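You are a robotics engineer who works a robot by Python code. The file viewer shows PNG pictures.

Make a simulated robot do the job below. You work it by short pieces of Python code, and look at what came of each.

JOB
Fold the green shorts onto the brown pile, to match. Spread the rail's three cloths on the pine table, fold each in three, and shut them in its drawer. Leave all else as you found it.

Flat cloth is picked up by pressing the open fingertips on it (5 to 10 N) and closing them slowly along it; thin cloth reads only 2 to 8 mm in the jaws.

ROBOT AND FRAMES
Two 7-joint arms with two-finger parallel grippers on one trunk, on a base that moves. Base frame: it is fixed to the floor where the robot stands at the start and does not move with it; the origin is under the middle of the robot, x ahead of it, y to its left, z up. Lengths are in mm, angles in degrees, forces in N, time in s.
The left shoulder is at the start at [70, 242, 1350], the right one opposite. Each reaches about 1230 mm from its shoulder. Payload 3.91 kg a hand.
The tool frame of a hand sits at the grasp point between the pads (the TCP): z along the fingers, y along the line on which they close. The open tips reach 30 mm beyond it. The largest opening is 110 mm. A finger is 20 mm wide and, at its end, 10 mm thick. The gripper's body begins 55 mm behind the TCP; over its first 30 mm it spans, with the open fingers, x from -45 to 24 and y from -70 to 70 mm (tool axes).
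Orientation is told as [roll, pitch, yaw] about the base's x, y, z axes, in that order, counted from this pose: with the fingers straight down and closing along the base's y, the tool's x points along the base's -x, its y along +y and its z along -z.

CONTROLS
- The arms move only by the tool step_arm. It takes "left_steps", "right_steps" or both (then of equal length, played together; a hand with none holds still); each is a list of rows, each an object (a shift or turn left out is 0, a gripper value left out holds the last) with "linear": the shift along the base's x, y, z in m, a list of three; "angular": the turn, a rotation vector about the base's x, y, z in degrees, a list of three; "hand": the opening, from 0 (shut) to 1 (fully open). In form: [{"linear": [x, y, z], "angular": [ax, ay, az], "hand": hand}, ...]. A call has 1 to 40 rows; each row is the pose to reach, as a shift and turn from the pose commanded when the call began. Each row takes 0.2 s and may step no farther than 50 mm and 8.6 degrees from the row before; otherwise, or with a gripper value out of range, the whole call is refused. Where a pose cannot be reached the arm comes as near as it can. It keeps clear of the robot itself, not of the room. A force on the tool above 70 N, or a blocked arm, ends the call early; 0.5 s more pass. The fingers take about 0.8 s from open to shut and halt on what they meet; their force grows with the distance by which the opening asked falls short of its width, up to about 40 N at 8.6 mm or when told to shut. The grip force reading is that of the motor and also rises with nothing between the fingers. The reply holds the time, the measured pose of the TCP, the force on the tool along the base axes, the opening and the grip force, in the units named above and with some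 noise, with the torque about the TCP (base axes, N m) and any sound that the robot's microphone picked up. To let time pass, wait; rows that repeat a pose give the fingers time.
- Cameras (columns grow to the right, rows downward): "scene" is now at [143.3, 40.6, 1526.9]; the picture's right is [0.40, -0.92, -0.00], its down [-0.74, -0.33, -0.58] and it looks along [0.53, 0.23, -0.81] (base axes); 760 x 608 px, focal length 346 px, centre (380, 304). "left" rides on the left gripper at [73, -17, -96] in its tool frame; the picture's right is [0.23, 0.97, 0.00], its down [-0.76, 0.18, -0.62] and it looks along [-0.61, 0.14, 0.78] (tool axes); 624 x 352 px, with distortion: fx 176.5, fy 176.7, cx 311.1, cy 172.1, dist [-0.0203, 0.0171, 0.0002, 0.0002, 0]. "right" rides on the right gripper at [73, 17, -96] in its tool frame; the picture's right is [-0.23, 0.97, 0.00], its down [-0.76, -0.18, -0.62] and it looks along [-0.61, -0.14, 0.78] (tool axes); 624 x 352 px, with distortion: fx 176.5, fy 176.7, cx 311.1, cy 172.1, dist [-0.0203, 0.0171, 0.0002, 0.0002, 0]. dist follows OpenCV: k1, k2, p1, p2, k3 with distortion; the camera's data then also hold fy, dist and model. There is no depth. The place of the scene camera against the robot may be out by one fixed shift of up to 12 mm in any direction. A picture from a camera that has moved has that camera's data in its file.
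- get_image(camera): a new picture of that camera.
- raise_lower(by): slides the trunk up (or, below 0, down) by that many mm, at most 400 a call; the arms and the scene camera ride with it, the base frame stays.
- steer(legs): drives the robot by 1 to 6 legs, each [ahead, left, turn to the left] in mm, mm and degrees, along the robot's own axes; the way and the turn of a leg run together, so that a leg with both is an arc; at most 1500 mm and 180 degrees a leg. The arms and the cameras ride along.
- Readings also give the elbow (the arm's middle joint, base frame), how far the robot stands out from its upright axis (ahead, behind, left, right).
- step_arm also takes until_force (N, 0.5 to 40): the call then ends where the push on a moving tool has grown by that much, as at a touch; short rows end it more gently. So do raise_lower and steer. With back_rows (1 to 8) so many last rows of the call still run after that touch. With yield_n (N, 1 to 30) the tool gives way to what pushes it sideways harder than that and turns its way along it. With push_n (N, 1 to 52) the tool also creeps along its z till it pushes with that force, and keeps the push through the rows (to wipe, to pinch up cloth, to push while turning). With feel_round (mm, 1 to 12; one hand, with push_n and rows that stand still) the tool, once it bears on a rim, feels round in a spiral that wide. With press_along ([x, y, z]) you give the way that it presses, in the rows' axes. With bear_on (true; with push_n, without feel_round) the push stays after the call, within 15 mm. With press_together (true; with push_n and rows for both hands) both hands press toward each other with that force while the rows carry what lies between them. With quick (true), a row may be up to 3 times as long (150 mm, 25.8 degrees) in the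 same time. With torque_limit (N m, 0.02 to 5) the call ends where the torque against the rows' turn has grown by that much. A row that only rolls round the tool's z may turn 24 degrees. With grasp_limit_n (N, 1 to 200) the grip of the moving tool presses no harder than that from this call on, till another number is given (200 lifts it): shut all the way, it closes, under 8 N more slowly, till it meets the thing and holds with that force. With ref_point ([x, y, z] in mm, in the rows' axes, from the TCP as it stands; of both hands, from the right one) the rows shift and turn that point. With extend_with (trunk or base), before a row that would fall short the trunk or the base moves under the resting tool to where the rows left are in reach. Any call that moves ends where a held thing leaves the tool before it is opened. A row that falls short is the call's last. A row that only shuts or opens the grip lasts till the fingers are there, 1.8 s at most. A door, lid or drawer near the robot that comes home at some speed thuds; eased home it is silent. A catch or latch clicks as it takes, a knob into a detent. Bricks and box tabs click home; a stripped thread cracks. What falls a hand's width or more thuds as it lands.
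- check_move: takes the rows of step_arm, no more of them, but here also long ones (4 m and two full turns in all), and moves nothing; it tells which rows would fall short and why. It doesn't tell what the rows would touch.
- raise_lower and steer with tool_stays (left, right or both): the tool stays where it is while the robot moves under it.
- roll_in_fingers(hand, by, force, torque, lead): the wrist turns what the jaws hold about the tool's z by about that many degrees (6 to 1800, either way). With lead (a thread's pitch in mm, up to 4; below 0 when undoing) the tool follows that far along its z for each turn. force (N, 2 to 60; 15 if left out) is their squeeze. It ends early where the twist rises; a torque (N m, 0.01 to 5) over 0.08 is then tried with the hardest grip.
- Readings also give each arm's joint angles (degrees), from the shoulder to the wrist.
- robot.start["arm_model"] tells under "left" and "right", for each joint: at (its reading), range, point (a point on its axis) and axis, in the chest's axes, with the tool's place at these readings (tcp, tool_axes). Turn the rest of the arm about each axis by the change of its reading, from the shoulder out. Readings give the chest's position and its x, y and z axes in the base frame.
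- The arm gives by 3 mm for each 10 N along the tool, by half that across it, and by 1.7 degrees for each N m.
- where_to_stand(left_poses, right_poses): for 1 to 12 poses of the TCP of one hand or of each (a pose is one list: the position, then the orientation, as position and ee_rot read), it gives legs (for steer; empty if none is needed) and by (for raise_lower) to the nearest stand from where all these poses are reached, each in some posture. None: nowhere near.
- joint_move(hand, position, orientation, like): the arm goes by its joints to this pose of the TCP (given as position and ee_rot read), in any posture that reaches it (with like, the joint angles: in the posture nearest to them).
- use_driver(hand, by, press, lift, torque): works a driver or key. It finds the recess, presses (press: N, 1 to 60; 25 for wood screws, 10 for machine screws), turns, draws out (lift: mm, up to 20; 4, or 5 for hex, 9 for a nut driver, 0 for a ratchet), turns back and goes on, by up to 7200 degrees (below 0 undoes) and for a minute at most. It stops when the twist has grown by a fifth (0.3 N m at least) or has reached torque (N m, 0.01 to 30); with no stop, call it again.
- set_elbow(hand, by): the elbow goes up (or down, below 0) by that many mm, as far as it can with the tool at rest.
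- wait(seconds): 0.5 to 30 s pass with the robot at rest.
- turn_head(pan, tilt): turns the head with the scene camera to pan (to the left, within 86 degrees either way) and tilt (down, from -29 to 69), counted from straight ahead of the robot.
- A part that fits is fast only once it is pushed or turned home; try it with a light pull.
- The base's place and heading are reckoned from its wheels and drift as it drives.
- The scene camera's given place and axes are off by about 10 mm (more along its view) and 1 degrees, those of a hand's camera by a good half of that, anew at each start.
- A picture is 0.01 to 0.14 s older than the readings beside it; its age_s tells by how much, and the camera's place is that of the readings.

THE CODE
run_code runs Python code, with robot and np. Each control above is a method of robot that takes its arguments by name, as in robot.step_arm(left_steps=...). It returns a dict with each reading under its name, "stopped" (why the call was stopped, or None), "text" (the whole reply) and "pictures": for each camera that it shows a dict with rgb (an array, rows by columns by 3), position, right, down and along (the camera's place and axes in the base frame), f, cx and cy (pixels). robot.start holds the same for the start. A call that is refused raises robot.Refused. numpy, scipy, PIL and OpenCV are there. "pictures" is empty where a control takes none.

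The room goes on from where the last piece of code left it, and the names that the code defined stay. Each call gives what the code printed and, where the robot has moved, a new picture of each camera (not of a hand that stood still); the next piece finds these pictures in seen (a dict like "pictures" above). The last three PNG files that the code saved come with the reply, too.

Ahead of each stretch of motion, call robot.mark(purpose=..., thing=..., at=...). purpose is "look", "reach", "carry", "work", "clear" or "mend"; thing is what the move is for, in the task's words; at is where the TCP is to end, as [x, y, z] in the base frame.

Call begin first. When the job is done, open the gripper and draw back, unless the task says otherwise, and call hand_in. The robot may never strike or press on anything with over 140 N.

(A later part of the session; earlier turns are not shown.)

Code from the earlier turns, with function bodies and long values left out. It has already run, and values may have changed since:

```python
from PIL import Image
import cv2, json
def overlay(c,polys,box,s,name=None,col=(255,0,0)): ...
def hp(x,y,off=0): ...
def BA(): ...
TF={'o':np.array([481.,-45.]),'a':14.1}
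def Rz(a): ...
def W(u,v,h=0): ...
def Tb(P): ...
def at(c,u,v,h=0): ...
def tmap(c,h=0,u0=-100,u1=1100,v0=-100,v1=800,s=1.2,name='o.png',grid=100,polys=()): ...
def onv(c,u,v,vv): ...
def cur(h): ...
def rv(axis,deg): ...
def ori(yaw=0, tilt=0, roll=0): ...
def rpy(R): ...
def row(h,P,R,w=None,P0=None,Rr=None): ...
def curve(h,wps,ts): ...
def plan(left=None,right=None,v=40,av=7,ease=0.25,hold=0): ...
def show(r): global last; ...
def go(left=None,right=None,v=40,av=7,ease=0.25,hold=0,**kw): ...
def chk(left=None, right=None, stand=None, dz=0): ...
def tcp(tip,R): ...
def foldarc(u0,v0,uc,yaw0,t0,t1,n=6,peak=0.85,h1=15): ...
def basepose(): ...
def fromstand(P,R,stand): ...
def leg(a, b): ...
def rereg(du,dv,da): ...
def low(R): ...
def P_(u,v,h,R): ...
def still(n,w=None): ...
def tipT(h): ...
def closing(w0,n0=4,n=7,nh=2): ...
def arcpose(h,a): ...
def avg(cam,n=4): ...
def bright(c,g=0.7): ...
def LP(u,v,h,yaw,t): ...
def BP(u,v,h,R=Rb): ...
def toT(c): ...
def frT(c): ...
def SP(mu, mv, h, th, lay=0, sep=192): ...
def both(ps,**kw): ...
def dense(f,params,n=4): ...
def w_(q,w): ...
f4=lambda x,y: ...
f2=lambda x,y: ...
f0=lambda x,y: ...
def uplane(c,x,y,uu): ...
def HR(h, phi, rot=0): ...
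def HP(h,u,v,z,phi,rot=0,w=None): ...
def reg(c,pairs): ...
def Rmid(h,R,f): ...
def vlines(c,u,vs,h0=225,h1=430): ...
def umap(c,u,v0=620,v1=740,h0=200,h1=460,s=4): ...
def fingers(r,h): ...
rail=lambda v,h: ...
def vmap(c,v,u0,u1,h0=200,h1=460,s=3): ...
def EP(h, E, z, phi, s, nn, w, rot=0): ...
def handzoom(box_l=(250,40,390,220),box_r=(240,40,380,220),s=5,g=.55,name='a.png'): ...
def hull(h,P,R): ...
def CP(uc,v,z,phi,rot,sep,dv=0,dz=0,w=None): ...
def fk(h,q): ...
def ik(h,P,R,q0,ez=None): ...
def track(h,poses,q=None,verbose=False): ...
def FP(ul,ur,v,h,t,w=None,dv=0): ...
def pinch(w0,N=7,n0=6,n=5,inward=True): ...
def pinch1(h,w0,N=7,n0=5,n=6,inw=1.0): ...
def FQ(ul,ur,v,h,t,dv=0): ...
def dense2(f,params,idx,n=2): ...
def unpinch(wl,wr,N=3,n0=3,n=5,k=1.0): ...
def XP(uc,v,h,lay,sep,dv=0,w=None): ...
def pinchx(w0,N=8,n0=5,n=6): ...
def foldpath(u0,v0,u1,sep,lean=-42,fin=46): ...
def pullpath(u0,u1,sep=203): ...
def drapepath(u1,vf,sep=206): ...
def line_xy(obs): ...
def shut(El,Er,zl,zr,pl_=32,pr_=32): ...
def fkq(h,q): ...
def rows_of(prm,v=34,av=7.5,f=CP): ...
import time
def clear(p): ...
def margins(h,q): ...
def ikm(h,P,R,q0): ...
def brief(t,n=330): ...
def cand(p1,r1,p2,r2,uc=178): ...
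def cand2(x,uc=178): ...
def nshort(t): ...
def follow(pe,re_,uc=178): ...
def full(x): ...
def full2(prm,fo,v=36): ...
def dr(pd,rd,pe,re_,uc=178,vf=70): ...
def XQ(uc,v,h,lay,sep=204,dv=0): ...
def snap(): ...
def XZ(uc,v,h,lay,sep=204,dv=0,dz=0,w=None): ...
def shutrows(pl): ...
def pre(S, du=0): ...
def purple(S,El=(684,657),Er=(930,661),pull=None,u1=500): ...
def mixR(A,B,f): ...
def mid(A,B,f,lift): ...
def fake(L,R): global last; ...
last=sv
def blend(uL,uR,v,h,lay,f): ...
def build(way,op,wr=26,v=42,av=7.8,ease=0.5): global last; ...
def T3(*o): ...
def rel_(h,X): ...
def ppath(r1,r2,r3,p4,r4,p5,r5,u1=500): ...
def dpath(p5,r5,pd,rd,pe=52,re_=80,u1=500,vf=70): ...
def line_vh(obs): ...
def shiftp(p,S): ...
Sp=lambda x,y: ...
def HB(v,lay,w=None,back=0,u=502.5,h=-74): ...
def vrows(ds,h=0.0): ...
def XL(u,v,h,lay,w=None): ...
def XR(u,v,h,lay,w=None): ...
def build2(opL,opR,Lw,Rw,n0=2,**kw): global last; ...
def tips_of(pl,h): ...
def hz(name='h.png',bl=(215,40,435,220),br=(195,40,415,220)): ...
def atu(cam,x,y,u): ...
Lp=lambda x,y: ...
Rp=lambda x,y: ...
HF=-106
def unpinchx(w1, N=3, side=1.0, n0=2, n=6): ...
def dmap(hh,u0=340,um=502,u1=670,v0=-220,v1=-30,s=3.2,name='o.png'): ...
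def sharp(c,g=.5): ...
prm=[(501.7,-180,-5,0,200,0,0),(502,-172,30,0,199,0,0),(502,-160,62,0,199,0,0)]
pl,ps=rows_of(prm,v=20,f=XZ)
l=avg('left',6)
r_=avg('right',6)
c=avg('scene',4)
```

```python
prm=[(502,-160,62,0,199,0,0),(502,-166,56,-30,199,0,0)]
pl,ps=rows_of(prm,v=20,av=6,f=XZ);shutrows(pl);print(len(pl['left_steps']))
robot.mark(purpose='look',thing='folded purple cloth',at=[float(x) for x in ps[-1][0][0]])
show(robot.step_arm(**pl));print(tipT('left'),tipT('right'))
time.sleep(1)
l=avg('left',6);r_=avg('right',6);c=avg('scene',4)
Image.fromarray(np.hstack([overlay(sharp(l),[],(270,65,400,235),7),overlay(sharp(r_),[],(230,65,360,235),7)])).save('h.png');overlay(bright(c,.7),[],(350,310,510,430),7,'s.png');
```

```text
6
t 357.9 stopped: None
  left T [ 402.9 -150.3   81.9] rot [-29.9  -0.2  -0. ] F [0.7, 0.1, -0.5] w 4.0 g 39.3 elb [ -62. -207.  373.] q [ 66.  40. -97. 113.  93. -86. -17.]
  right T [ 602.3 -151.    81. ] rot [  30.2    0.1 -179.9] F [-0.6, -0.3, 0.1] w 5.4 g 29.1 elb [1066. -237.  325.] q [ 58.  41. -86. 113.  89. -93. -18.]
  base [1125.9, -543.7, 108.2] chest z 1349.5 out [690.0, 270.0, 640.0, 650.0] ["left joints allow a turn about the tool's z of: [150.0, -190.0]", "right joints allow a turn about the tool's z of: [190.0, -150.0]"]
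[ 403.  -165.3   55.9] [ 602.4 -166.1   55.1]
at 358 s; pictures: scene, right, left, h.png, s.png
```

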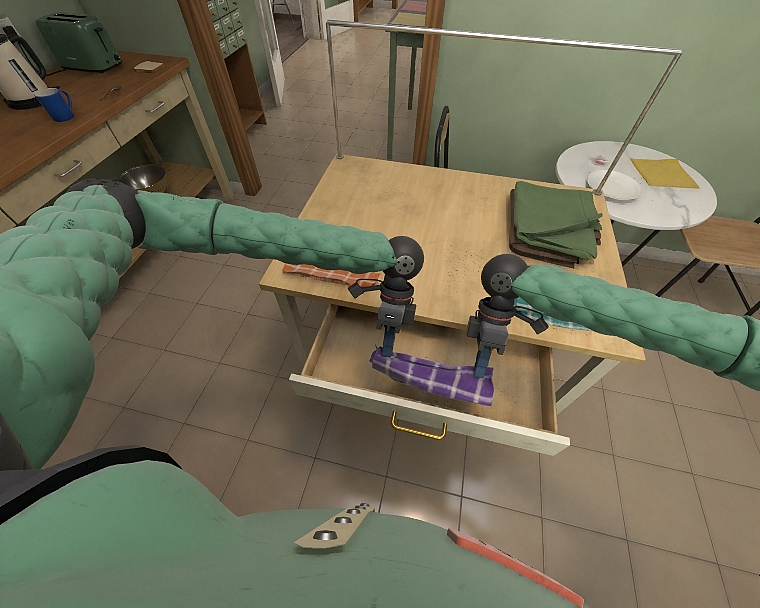

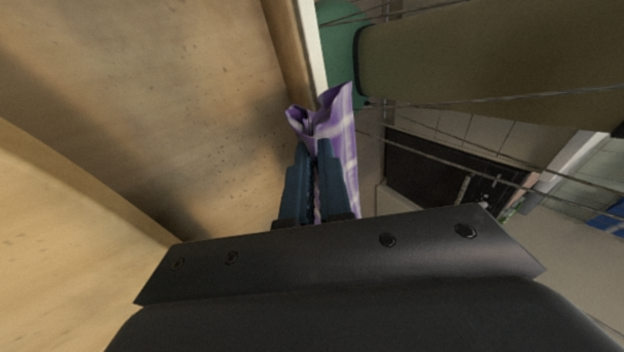

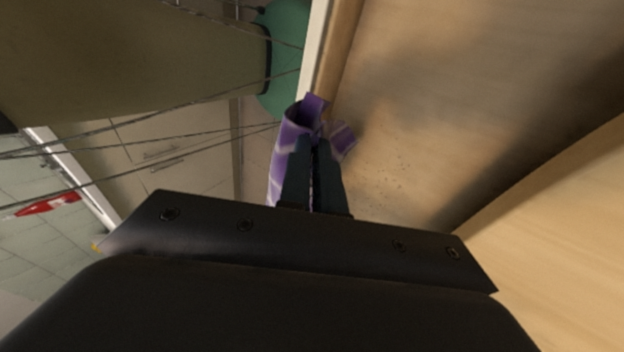

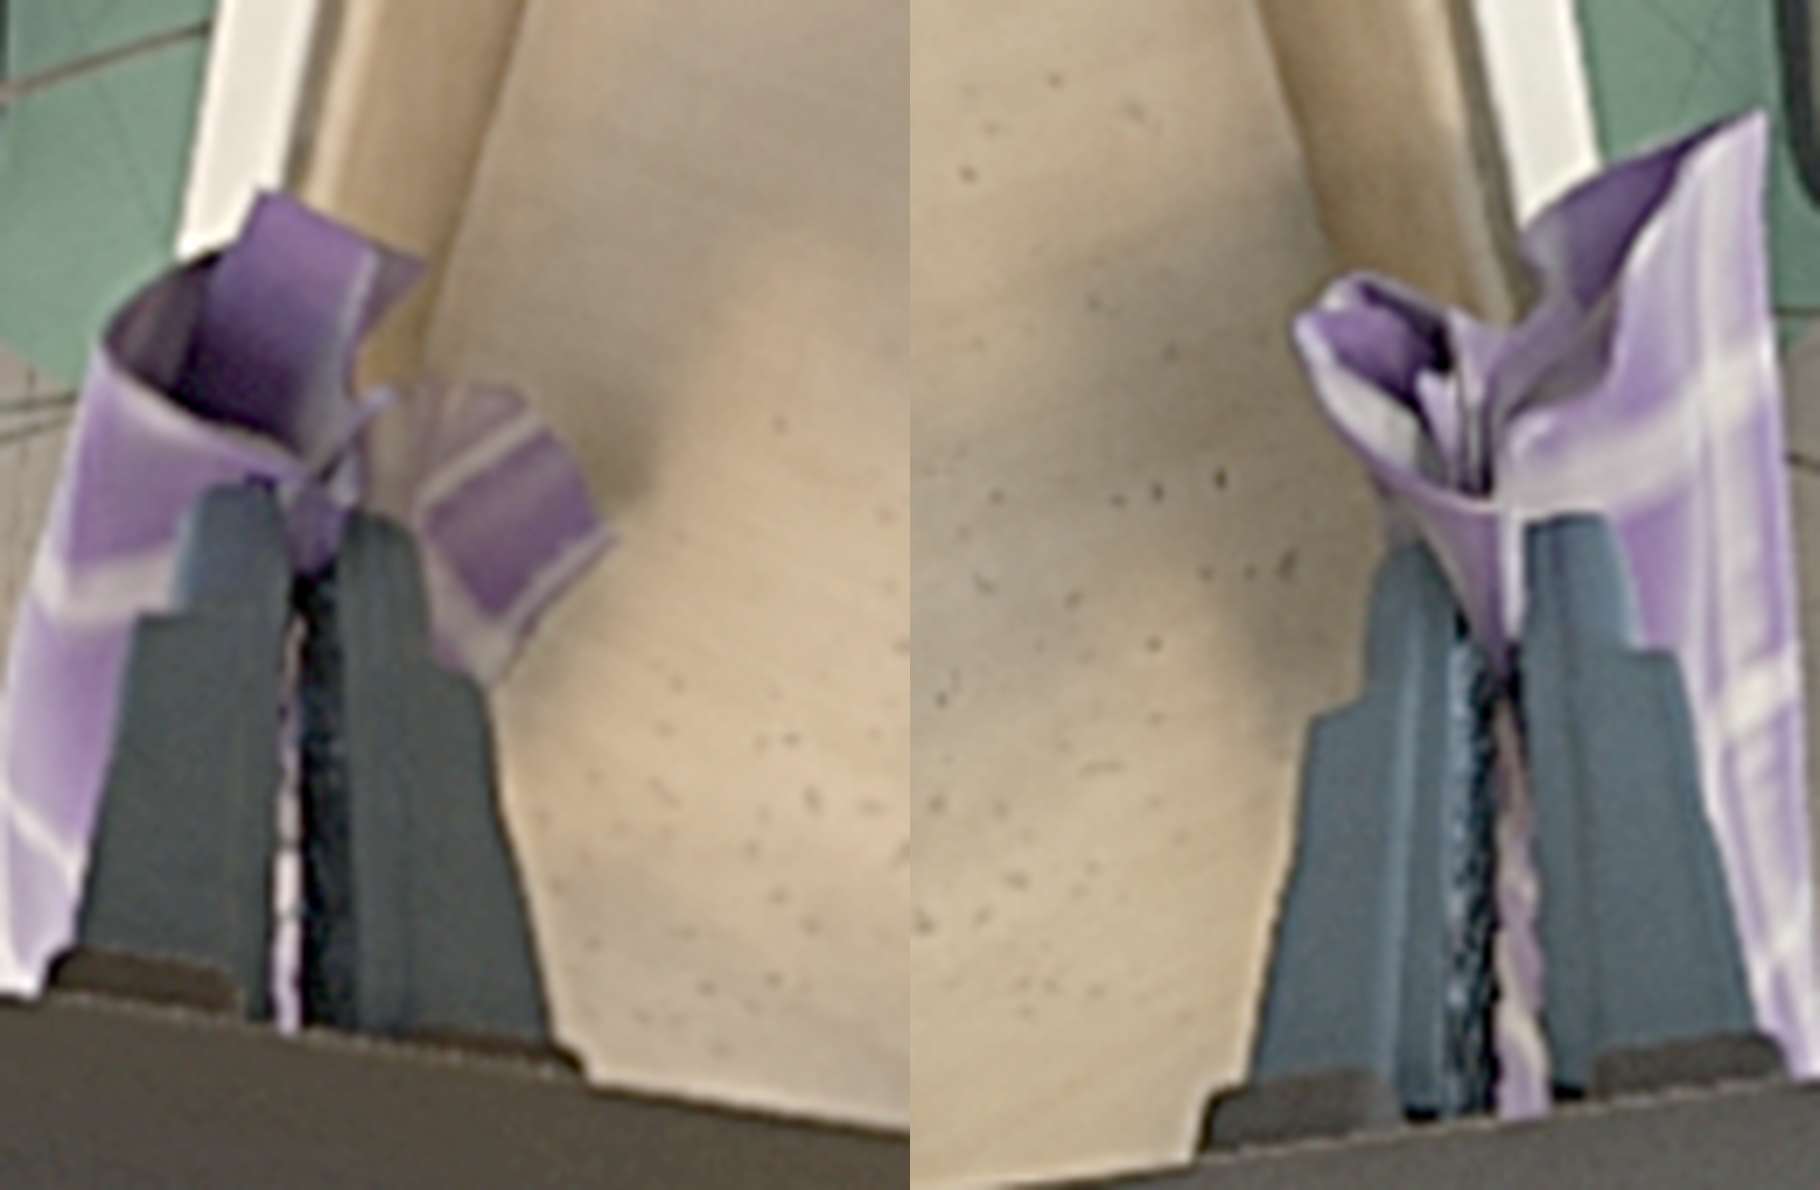

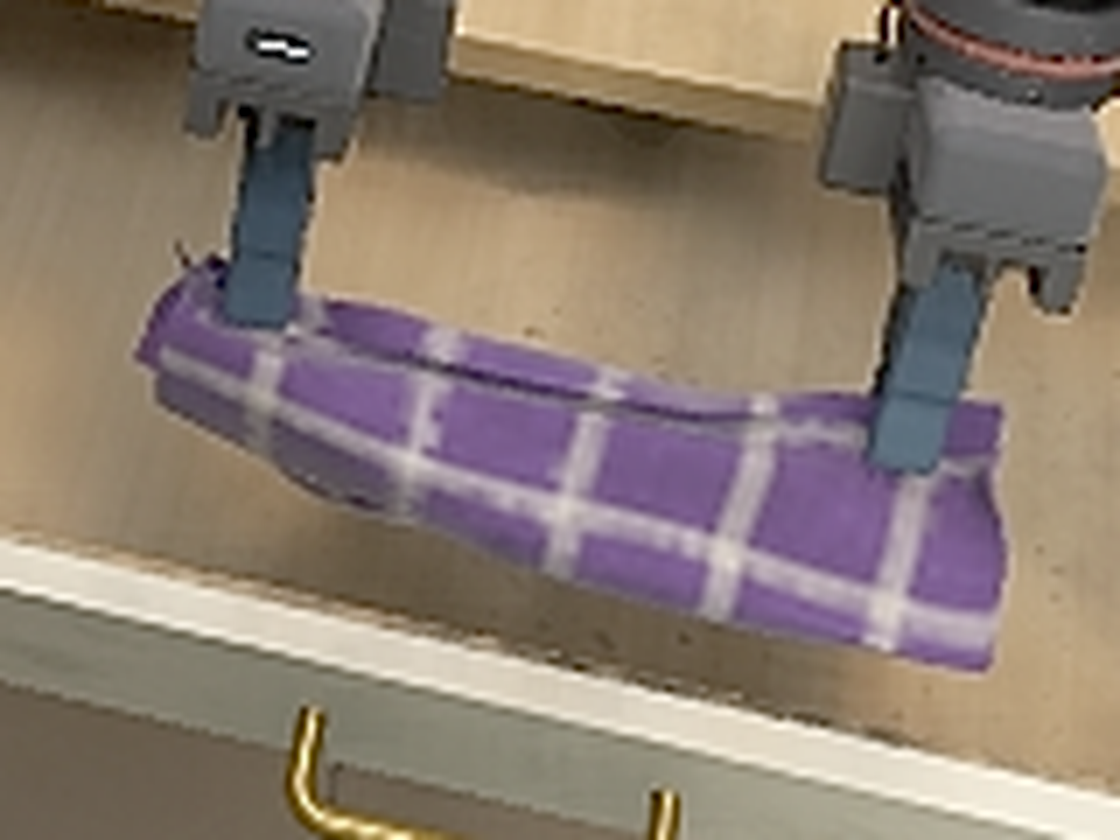

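```python
Lp=lambda x,y:(l,270+x/7-.5,65+y/7-.5);Rp=lambda x,y:(r_,230+(x-910)/7-.5,65+y/7-.5);Sp=lambda x,y:(c,350+x/7-.5,310+y/7-.5)
print('right crease corner',T3(Rp(1762,112),Sp(990,668)),'stripe',T3(Rp(1725,385),Sp(885,605)))
print('left stripe cross',T3(Lp(35,600),Sp(262,398)),'left edge',T3(Lp(105,335),Sp(160,355)))
print('left free corner',atu(*Lp(618,538),372),atu(*Lp(618,538),400),atu(*Lp(618,538),430))
```

```text
right crease corner (array([ 636.6, -218. ,   39.3]), [0.1, 0.1]) stripe (array([ 606. , -206.8,   40.2]), [1.4, 1.4])
left stripe cross (array([ 413. , -194.1,   66.1]), [3.2, 3.2]) left edge (array([ 378.6, -188.6,   66.4]), [2.1, 2.1])
left free corner [ 372. -129.   79.] [ 400. -138.   14.] [ 430. -147.  -55.]
at 358 s; pictures: none, as the robot has not moved
```

```python
prm=[(502.7,-166,55.5,-30,199.4,0,0),(502,-135,128,-28,199,0,0),(502,-40,178,-26,199,0,0),(502,70,180,-26,199,0,0),(502,112,150,-28,199,0,0),(502,72,88,-30,199,0,0),(502,36,48,-27,199,0,0),(502,28,15,-8,199,0,0)]
pl,ps=rows_of(prm,v=24,av=6,f=XZ);shutrows(pl)
t=robot.check_move(**pl)['text'];print(len(pl['left_steps']),brief(t))
if nshort(t)==0:
    robot.mark(purpose='mend',thing='purple cloth',at=[float(x) for x in ps[-1][0][0]])
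    show(robot.step_arm(**pl));print(tipT('left'),tipT('right'))
    l,r_=hz(bl=(195,40,435,220),br=(195,40,435,220));c=avg('scene',3);overlay(bright(c,.7),[],(360,230,520,350),7,'s.png')
```

```text
27 every row is in reach
t 364.0 stopped: None
  left T [401.9  31.6  45. ] rot [-8.3 -0.1  0.1] F [0.8, -0.2, 1.0] w 4.0 g 40.1 elb [ -22. -174.  383.] q [ 69.  34. -96.  98.  77. -78. -25.]
  right T [601.3  31.5  46.6] rot [   8.    -0.3 -179.9] F [-1.0, -0.3, 5.1] w 5.4 g 29.7 elb [1027. -199.  339.] q [ 62.  36. -86.  98.  72. -84. -27.]
  base [1125.9, -543.7, 108.2] chest z 1349.4 out [800.0, 270.0, 600.0, 620.0] ["left joints allow a turn about the tool's z of: [140.0, -200.0]", "right joints allow a turn about the tool's z of: [220.0, -140.0]"]
[402.   27.2  15.3] [601.1  27.3  16.8]
at 364 s; pictures: scene, right, left, h.png, s.png
```

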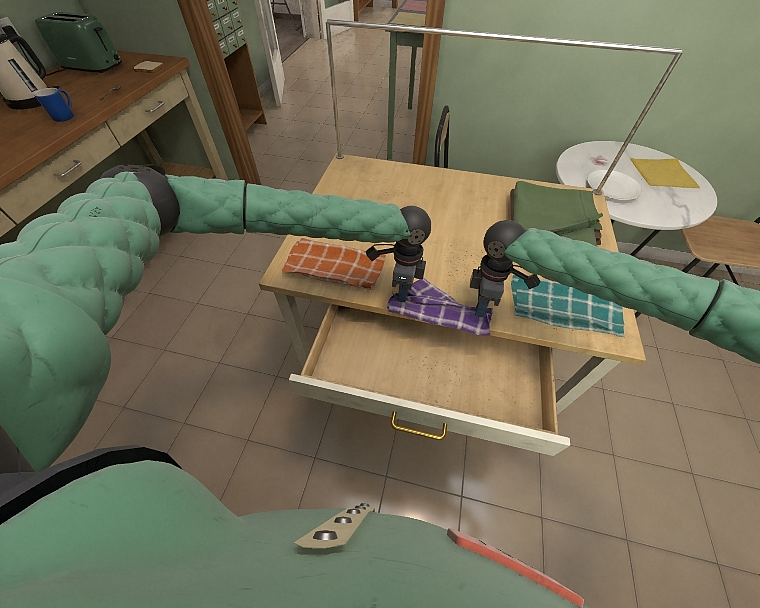

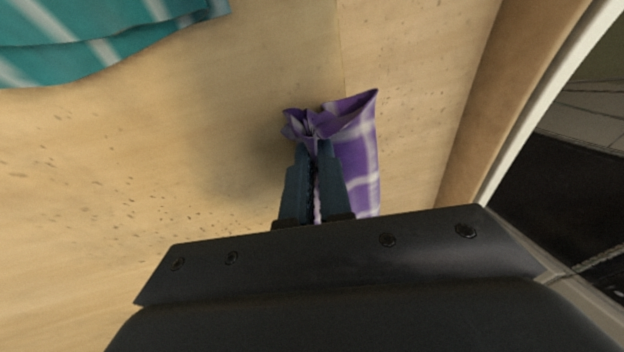

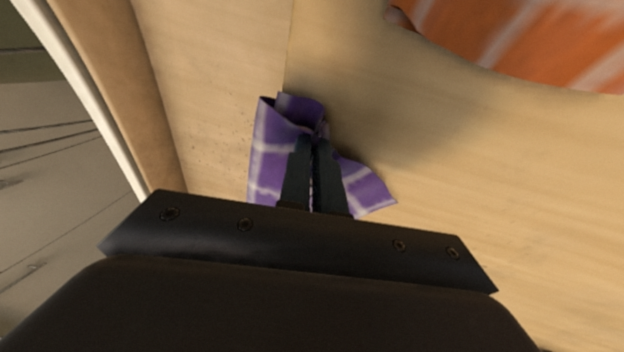

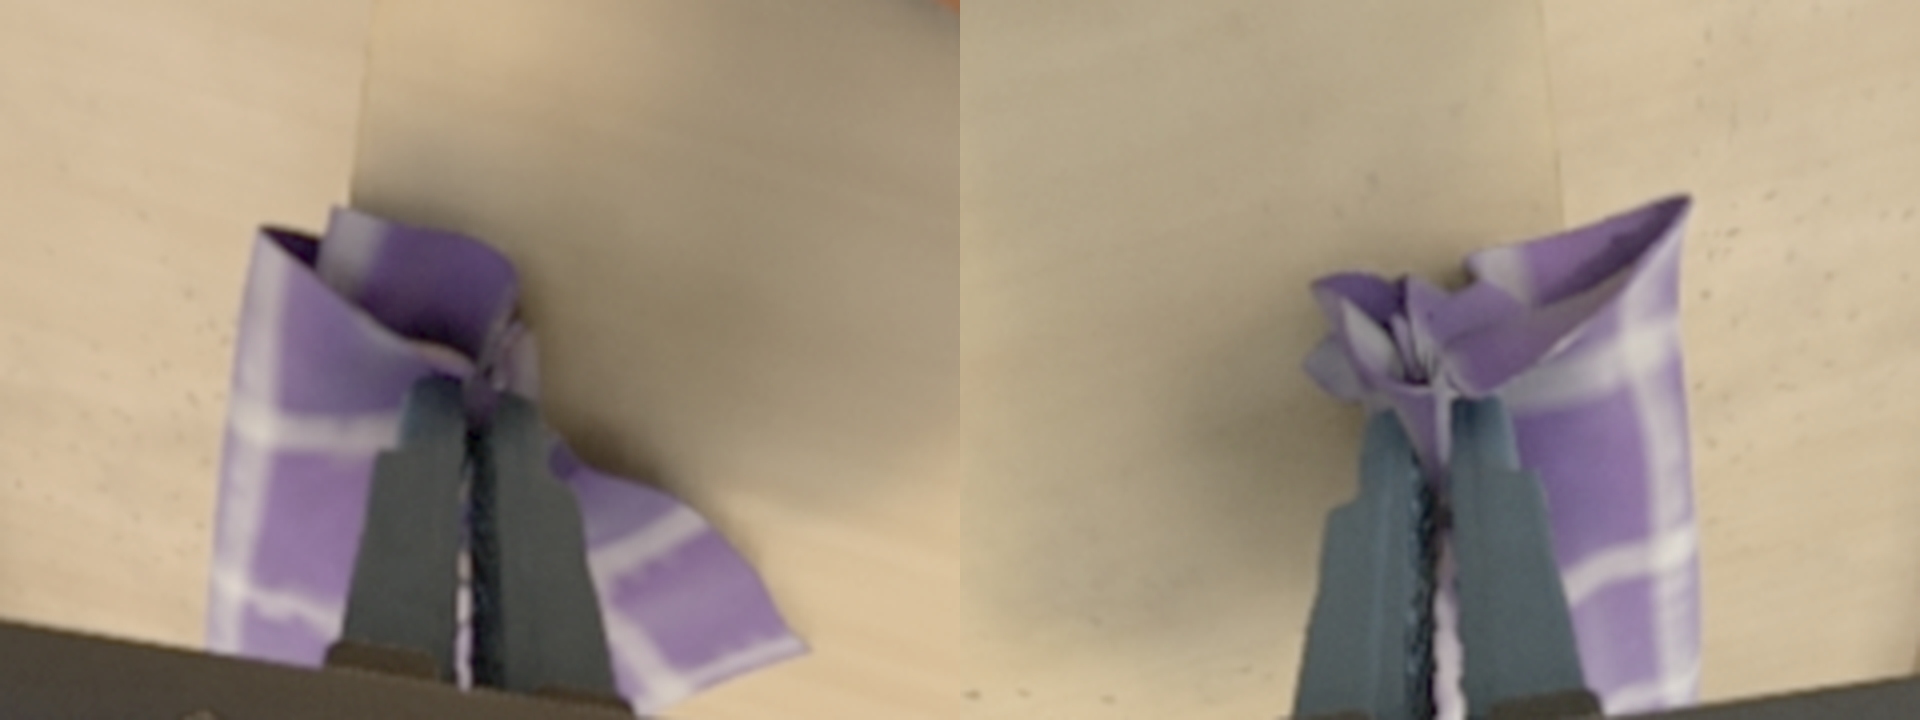

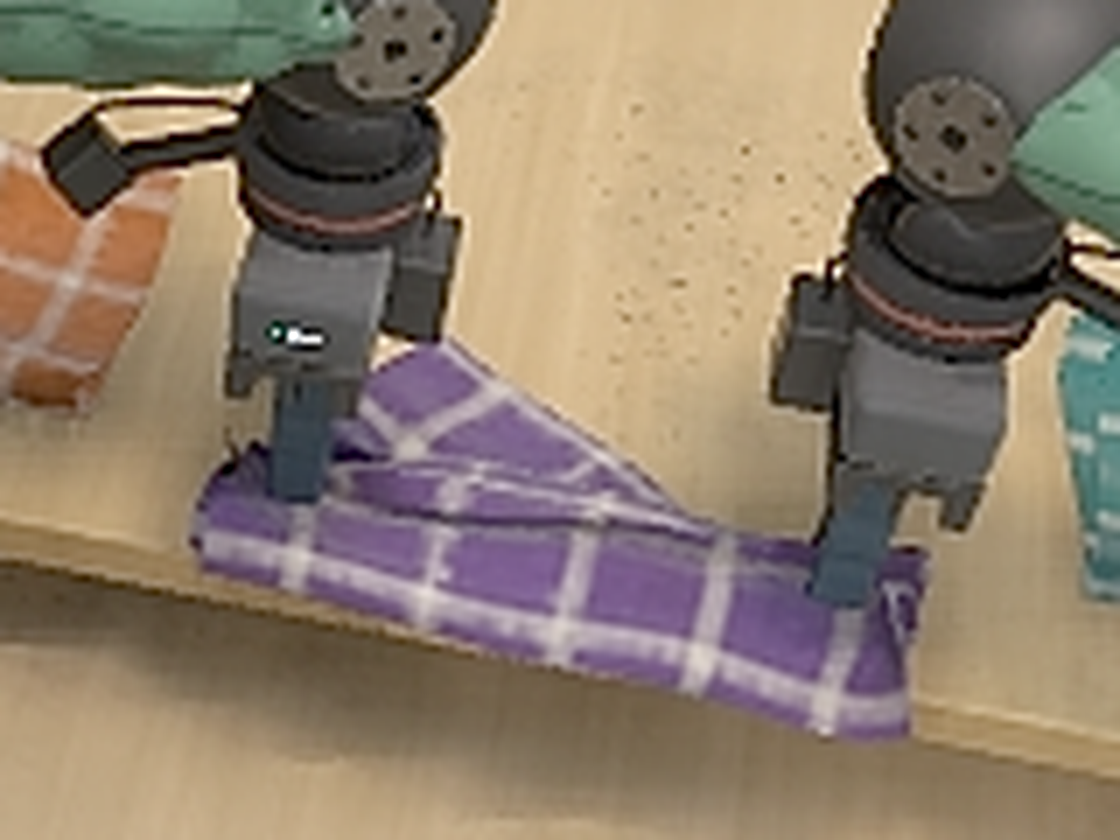

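```python
kw={}
for h in ('left','right'):
    w0=last[h+'_grip_width'];sh=-11 if h=='left' else -7
    rows=[{'linear':[float(x) for x in Rz(TF['a'])@np.array([0,sh*f,0])/1000],'hand':0.0} for f in (.5,1)]
    for i in range(4):
        f=(i+1)/4;rows.append({'linear':[float(x) for x in Rz(TF['a'])@np.array([0,sh+f*(40-w0)/2,f*2.5])/1000],'hand':float((w0+(40-w0)*f)/110)})
    kw[h+'_steps']=rows
robot.mark(purpose='mend',thing='purple cloth',at=[float(x) for x in XP(502,36,18,-8,199)[0][0]])
show(robot.step_arm(**kw));print(tipT('left'),tipT('right'))
l,r_=hz(bl=(195,40,435,220),br=(195,40,435,220));c=avg('scene',3);overlay(bright(c,.7),[],(360,230,520,350),7,'s.png');
```

```text
t 366.4 stopped: None
  left T [402.   38.7  46.5] rot [-7.9  0.   0.2] F [0.1, -0.4, -0.1] w 40.0 g 0.1 elb [ -21. -173.  383.] q [ 69.  34. -96.  97.  77. -78. -26.]
  right T [601.1  42.   47.7] rot [   8.    -0.4 -180. ] F [0.2, 0.0, -0.3] w 39.6 g 0.0 elb [1024. -195.  340.] q [ 62.  36. -86.  97.  73. -84. -28.]
  base [1125.9, -543.7, 108.2] chest z 1349.2 out [810.0, 270.0, 600.0, 610.0] ["left joints allow a turn about the tool's z of: [140.0, -200.0]", "right joints allow a turn about the tool's z of: [220.0, -140.0]"]
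[402.   34.6  16.8] [600.9  37.9  17.9]
at 367 s; pictures: scene, right, left, h.png, s.png
```

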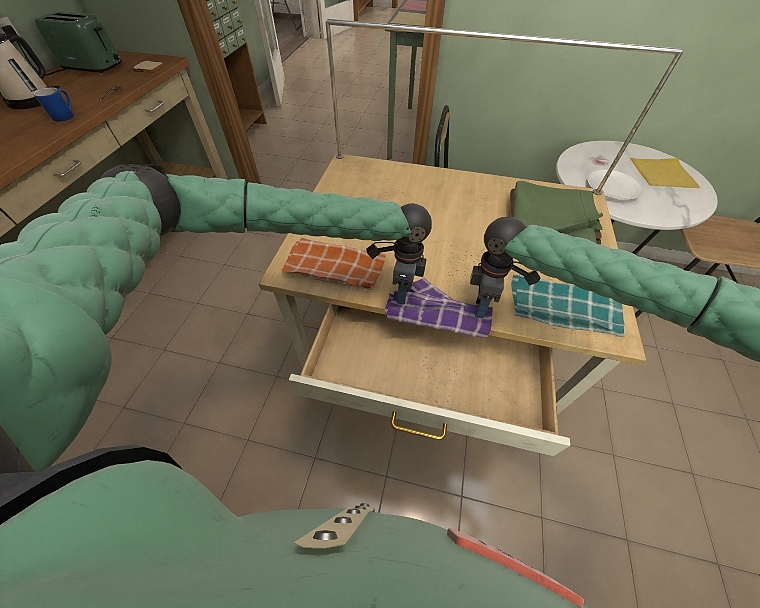

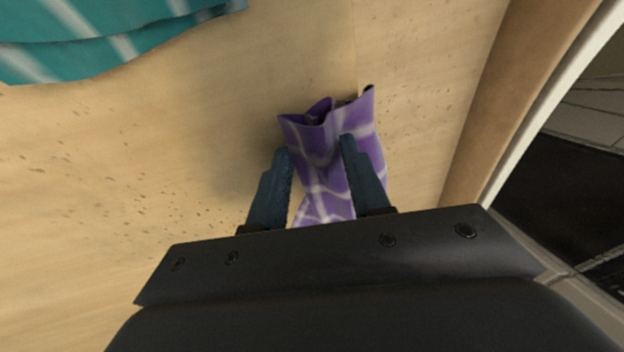

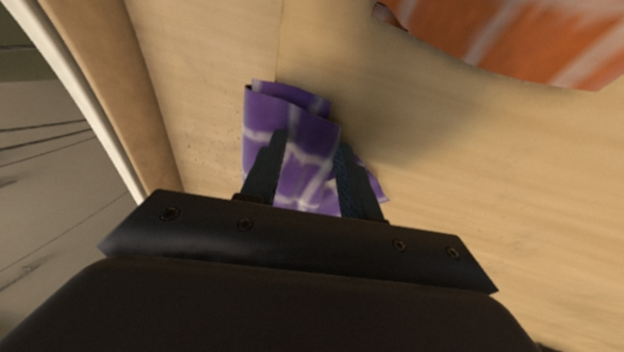

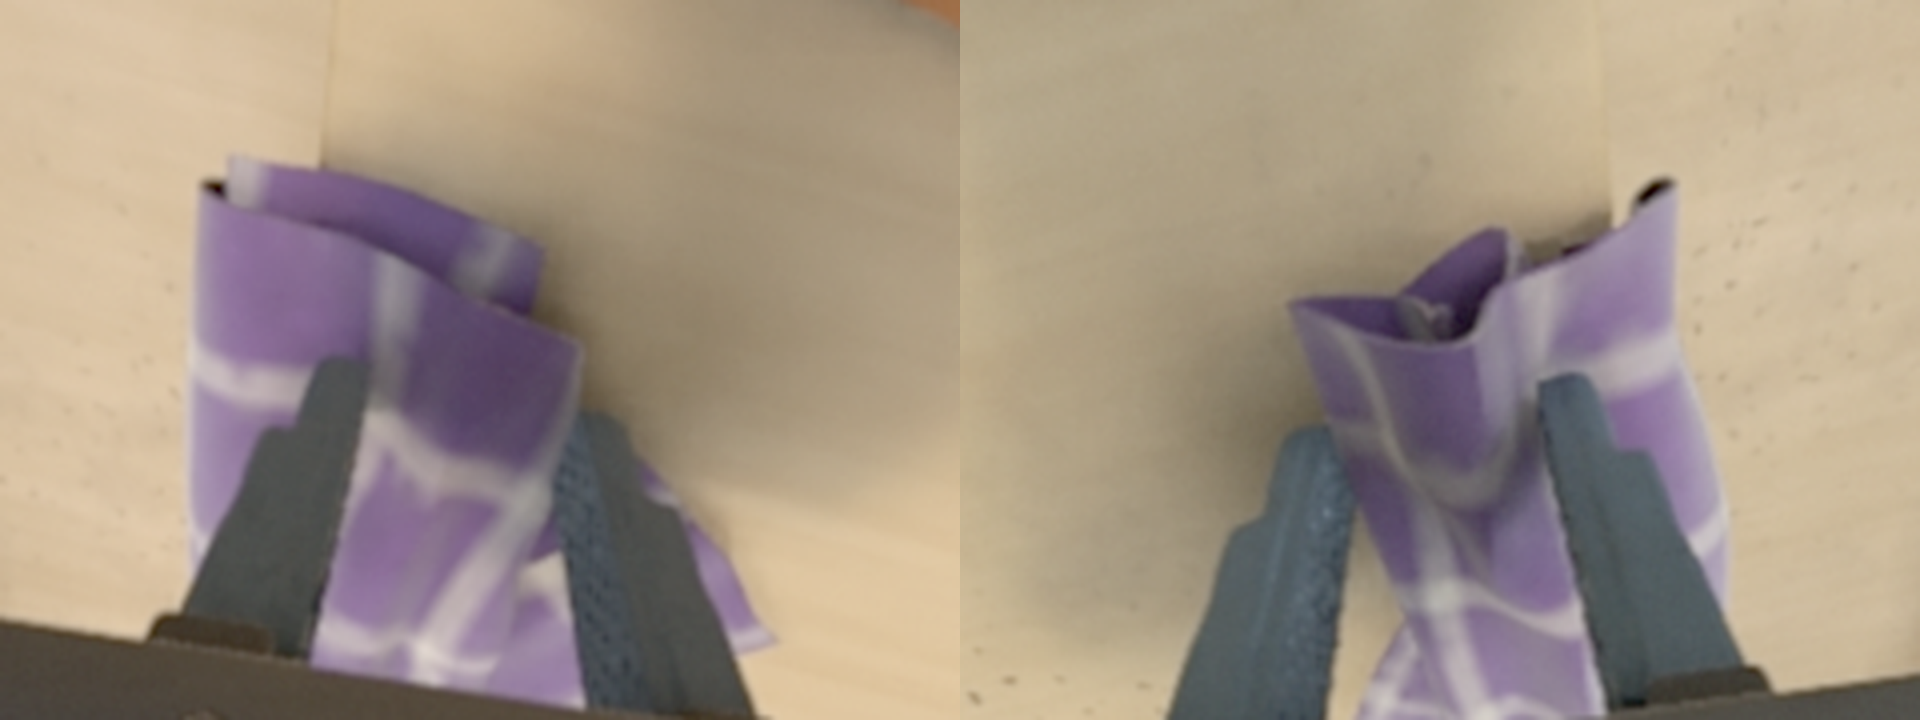

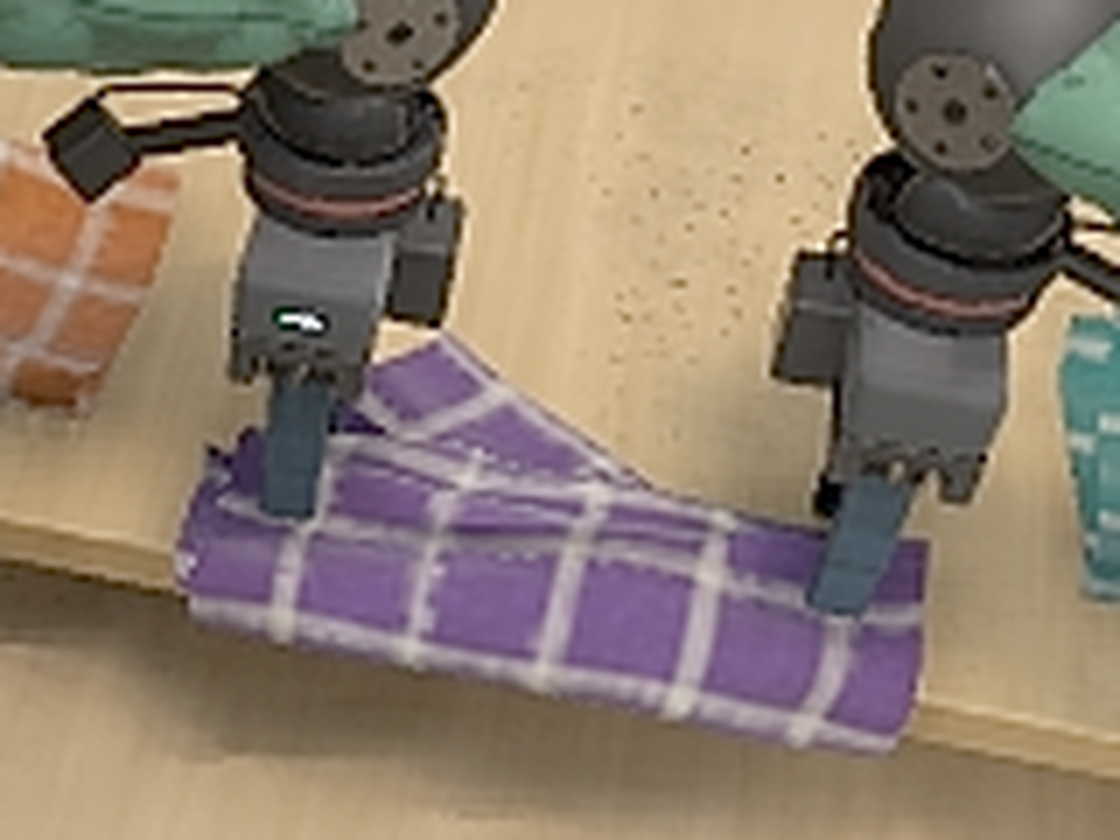

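```python
ps=[XZ(502,34,42,-4,199,0,0,40),XZ(503,-20,58,26,200,0,0,46),XZ(504,-66,8,62,200,0,0,52)]
pl=plan([q[0] for q in ps],[q[1] for q in ps],v=26,av=7.5,ease=0.4)
t=robot.check_move(**pl)['text'];print(len(pl['left_steps']),brief(t),hull('left',*ps[-1][0][:2])[:,2].min())
if nshort(t)==0:
    robot.mark(purpose='mend',thing='purple cloth',at=[float(x) for x in ps[-1][0][0]])
    show(robot.step_arm(**pl));print(tipT('left'),tipT('right'))
    l,r_=hz(bl=(215,30,435,230),br=(195,30,415,230));c=avg('scene',3);overlay(bright(c,.7),[],(360,250,520,370),7,'s.png')
```

```text
13 every row is in reach -13.901248663324168
t 369.7 stopped: None
  left T [404.5 -92.5  22.1] rot [61.6  0.   0.1] F [1.8, 0.7, 4.3] w 51.1 g 0.0 elb [ -61. -249.  297.] q [  56.   39. -111.  122.  -19.  -86.   18.]
  right T [604.4 -92.3  22.5] rot [ -61.8   -0.1 -180.4] F [-0.6, 0.6, -0.8] w 50.8 g 0.1 elb [1081. -301.  262.] q [  47.   43. -101.  122.  -22.  -83.   12.]
  base [1125.9, -543.7, 108.2] chest z 1349.3 out [630.0, 270.0, 650.0, 670.0] ["left joints allow a turn about the tool's z of: [220.0, -240.0]", "right joints allow a turn about the tool's z of: [240.0, -220.0]"]
[404.4 -66.1   7.8] [604.6 -65.9   8.3]
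at 370 s; pictures: scene, right, left, h.png, s.png
```

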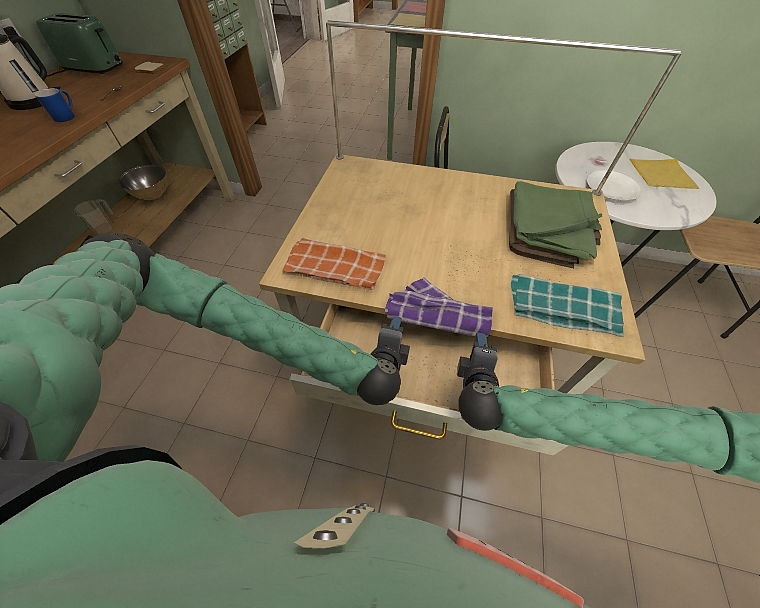

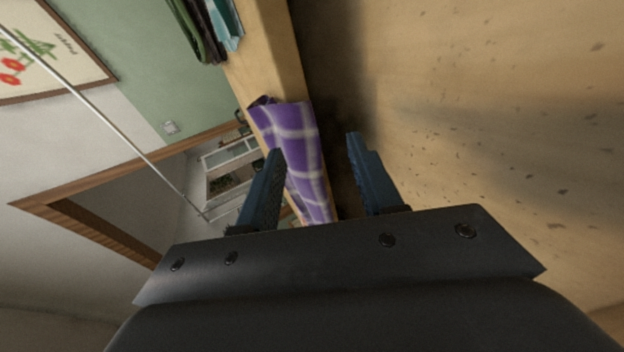

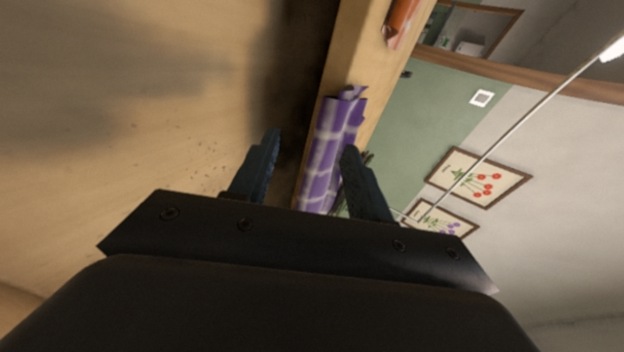

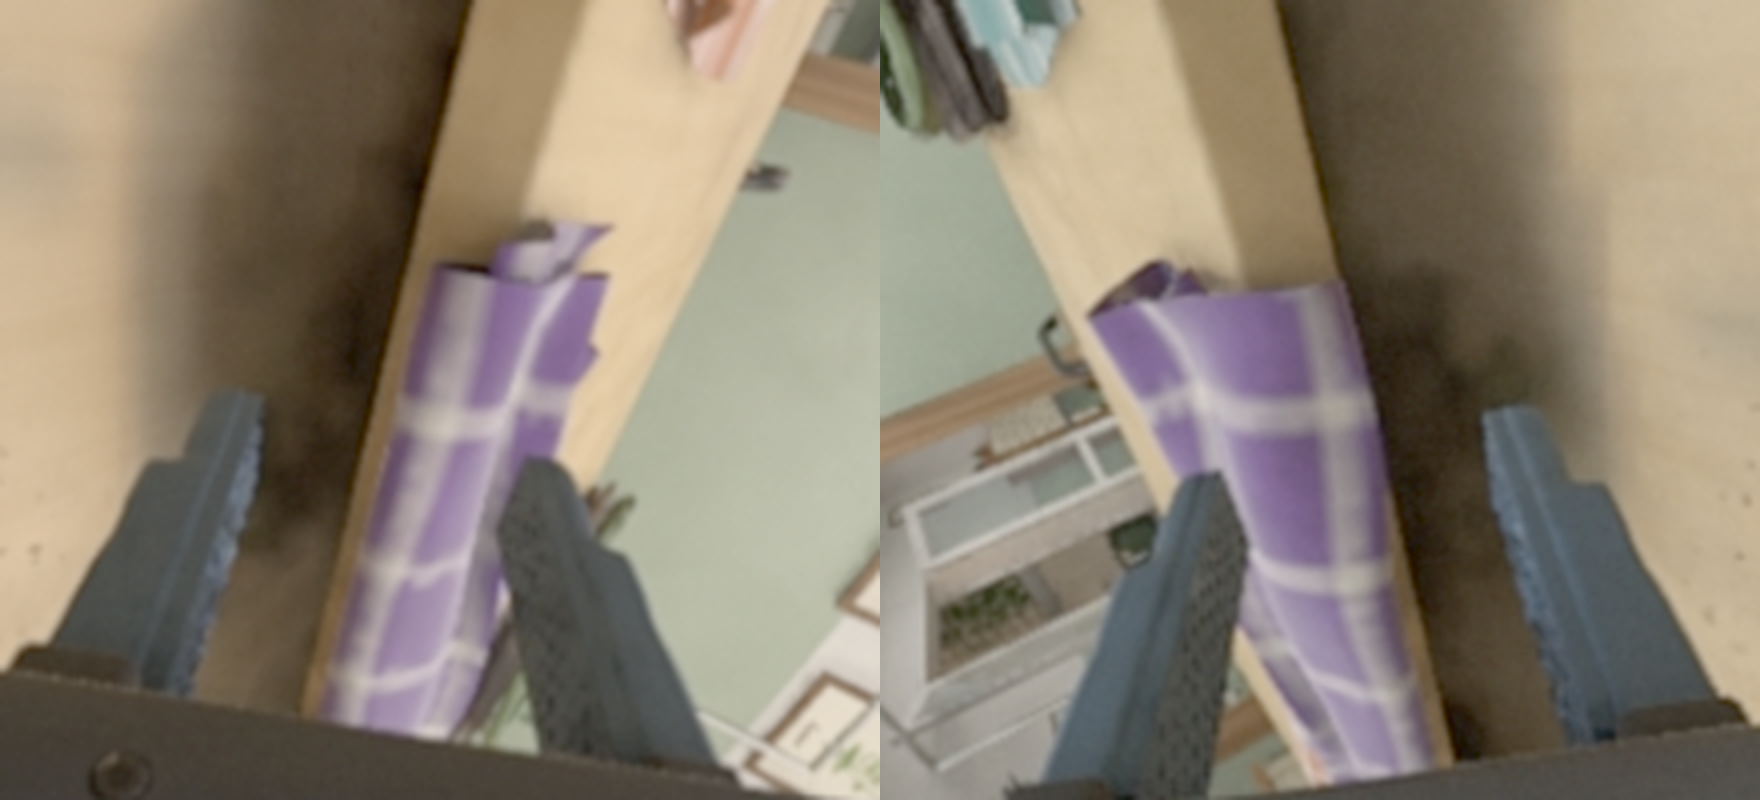

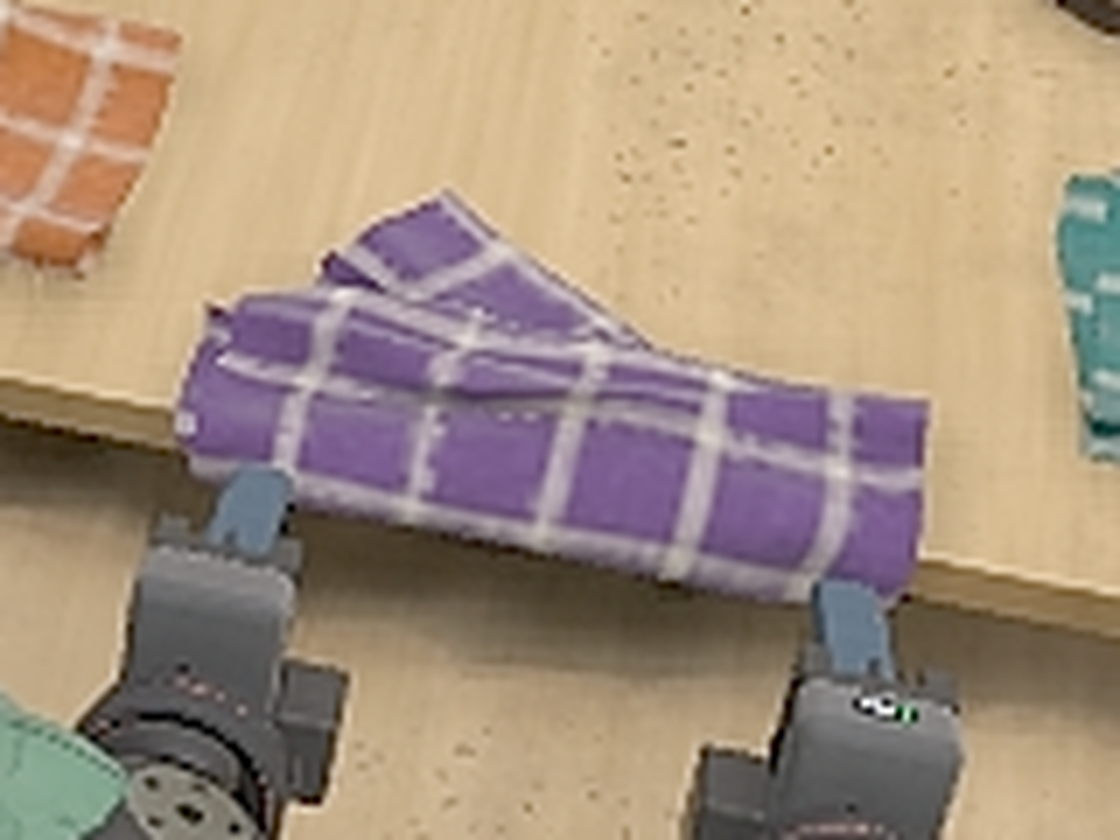

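```python
Lp=lambda x,y:(l,215+x/4-.5,30+y/4-.5);Rp=lambda x,y:(r_,195+(x-880)/4-.5,30+y/4-.5);Sp=lambda x,y:(c,360+x/7-.5,250+y/7-.5)
print('L stripe end',T3(Lp(465,277),Sp(192,463)),'L cross2',T3(Lp(392,572),Sp(415,508)),'L mid stripe cross',T3(Lp(515,400),Sp(308,378)))
print('R stripe end',T3(Rp(1318,288),Sp(893,600)),'R cross1',T3(Rp(1340,412),Sp(803,587)),'R cross2',T3(Rp(1357,578),Sp(678,567)),'R mid stripe cross',T3(Rp(1200,400),Sp(835,468)))
print('L lower outline',line_vh([Lp(397,410),Sp(300,503)]),'R lower outline',line_vh([Rp(1375,412),Sp(800,603)]))
print('table upper edge',line_vh([Lp(560,100),Sp(100,392)]),line_vh([Rp(1190,100),Sp(1020,575)]),'lower',line_vh([Lp(445,100),Sp(100,437)]),line_vh([Rp(1297,100),Sp(1020,620)]))
```

```text
L stripe end (array([373.9, -21.9,  -2.3]), [1.6, 1.6]) L cross2 (array([457.3, -26. ,   3.1]), [1.1, 1.1]) L mid stripe cross (array([410.1,  16.5,  11. ]), [2.6, 2.6])
R stripe end (array([629.7, -14.5, -12.2]), [2.3, 2.3]) R cross1 (array([598.1, -18.2,  -8.7]), [0.9, 0.9]) R cross2 (array([552.7, -27.1,   2.3]), [0.0, 0.0]) R mid stripe cross (array([601.8,  18.4,  17.7]), [0.2, 0.2])
L lower outline [-23.7 -10.1] R lower outline [-17.3 -19.4]
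table upper edge [ 2.5 -1.6] [ 1.8 -2.1] lower [  0.6 -28.2] [ -1.2 -25.6]
at 370 s; pictures: none, as the robot has not moved
```

```python
ps=[XZ(503,-38,-3,74,199,0,0,56),XZ(502.5,1.5,-5,75,198,0,0,56)]
pl=plan([q[0] for q in ps],[q[1] for q in ps],v=16,av=6,ease=0.4)
t=robot.check_move(**pl)['text'];print(len(pl['left_steps']),brief(t))
H=hull('left',*ps[-1][0][:2]);print(H.round().tolist())
if nshort(t)==0:
    robot.mark(purpose='mend',thing='purple cloth',at=[float(x) for x in ps[-1][0][0]])
    show(robot.step_arm(**pl));print(tipT('left'),tipT('right'))
    l,r_=hz(bl=(215,30,435,230),br=(195,30,415,230))
```

```text
6 every row is in reach
[[449.0, -99.0, -51.0], [448.0, -142.0, -39.0], [449.0, -62.0, 85.0], [449.0, -106.0, 96.0], [380.0, -99.0, -51.0], [380.0, -142.0, -39.0], [380.0, -62.0, 85.0], [380.0, -106.0, 96.0], [474.0, -102.0, -3.0], [474.0, -160.0, 12.0], [474.0, -89.0, 45.0], [474.0, -147.0, 61.0], [348.0, -147.0, -2.0], [349.0, -112.0, -11.0], [349.0, -137.0, 33.0], [349.0, -103.0, 24.0], [312.0, -147.0, -2.0], [313.0, -112.0, -11.0], [313.0, -137.0, 33.0], [313.0, -103.0, 24.0]]
t 371.4 stopped: None
  left T [403.  -27.    3.1] rot [75.3  0.4  0.2] F [2.3, 0.8, 5.1] w 56.2 g 0.0 elb [ -41. -240.  286.] q [  56.   36. -112.  111.  -32.  -85.   23.]
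  right T [601.1 -27.1   2.4] rot [ -75.1    0.1 -180. ] F [-0.1, 0.2, -0.6] w 55.8 g 0.0 elb [1057. -287.  250.] q [  47.   40. -101.  112.  -36.  -80.   18.]
  base [1125.9, -543.7, 108.2] chest z 1349.2 out [690.0, 270.0, 630.0, 650.0] ["left joints allow a turn about the tool's z of: [220.0, -230.0]", "right joints allow a turn about the tool's z of: [230.0, -220.0]"]
[402.8   2.   -4.6] [601.1   1.9  -5.3]
at 371 s; pictures: scene, right, left, h.png
```

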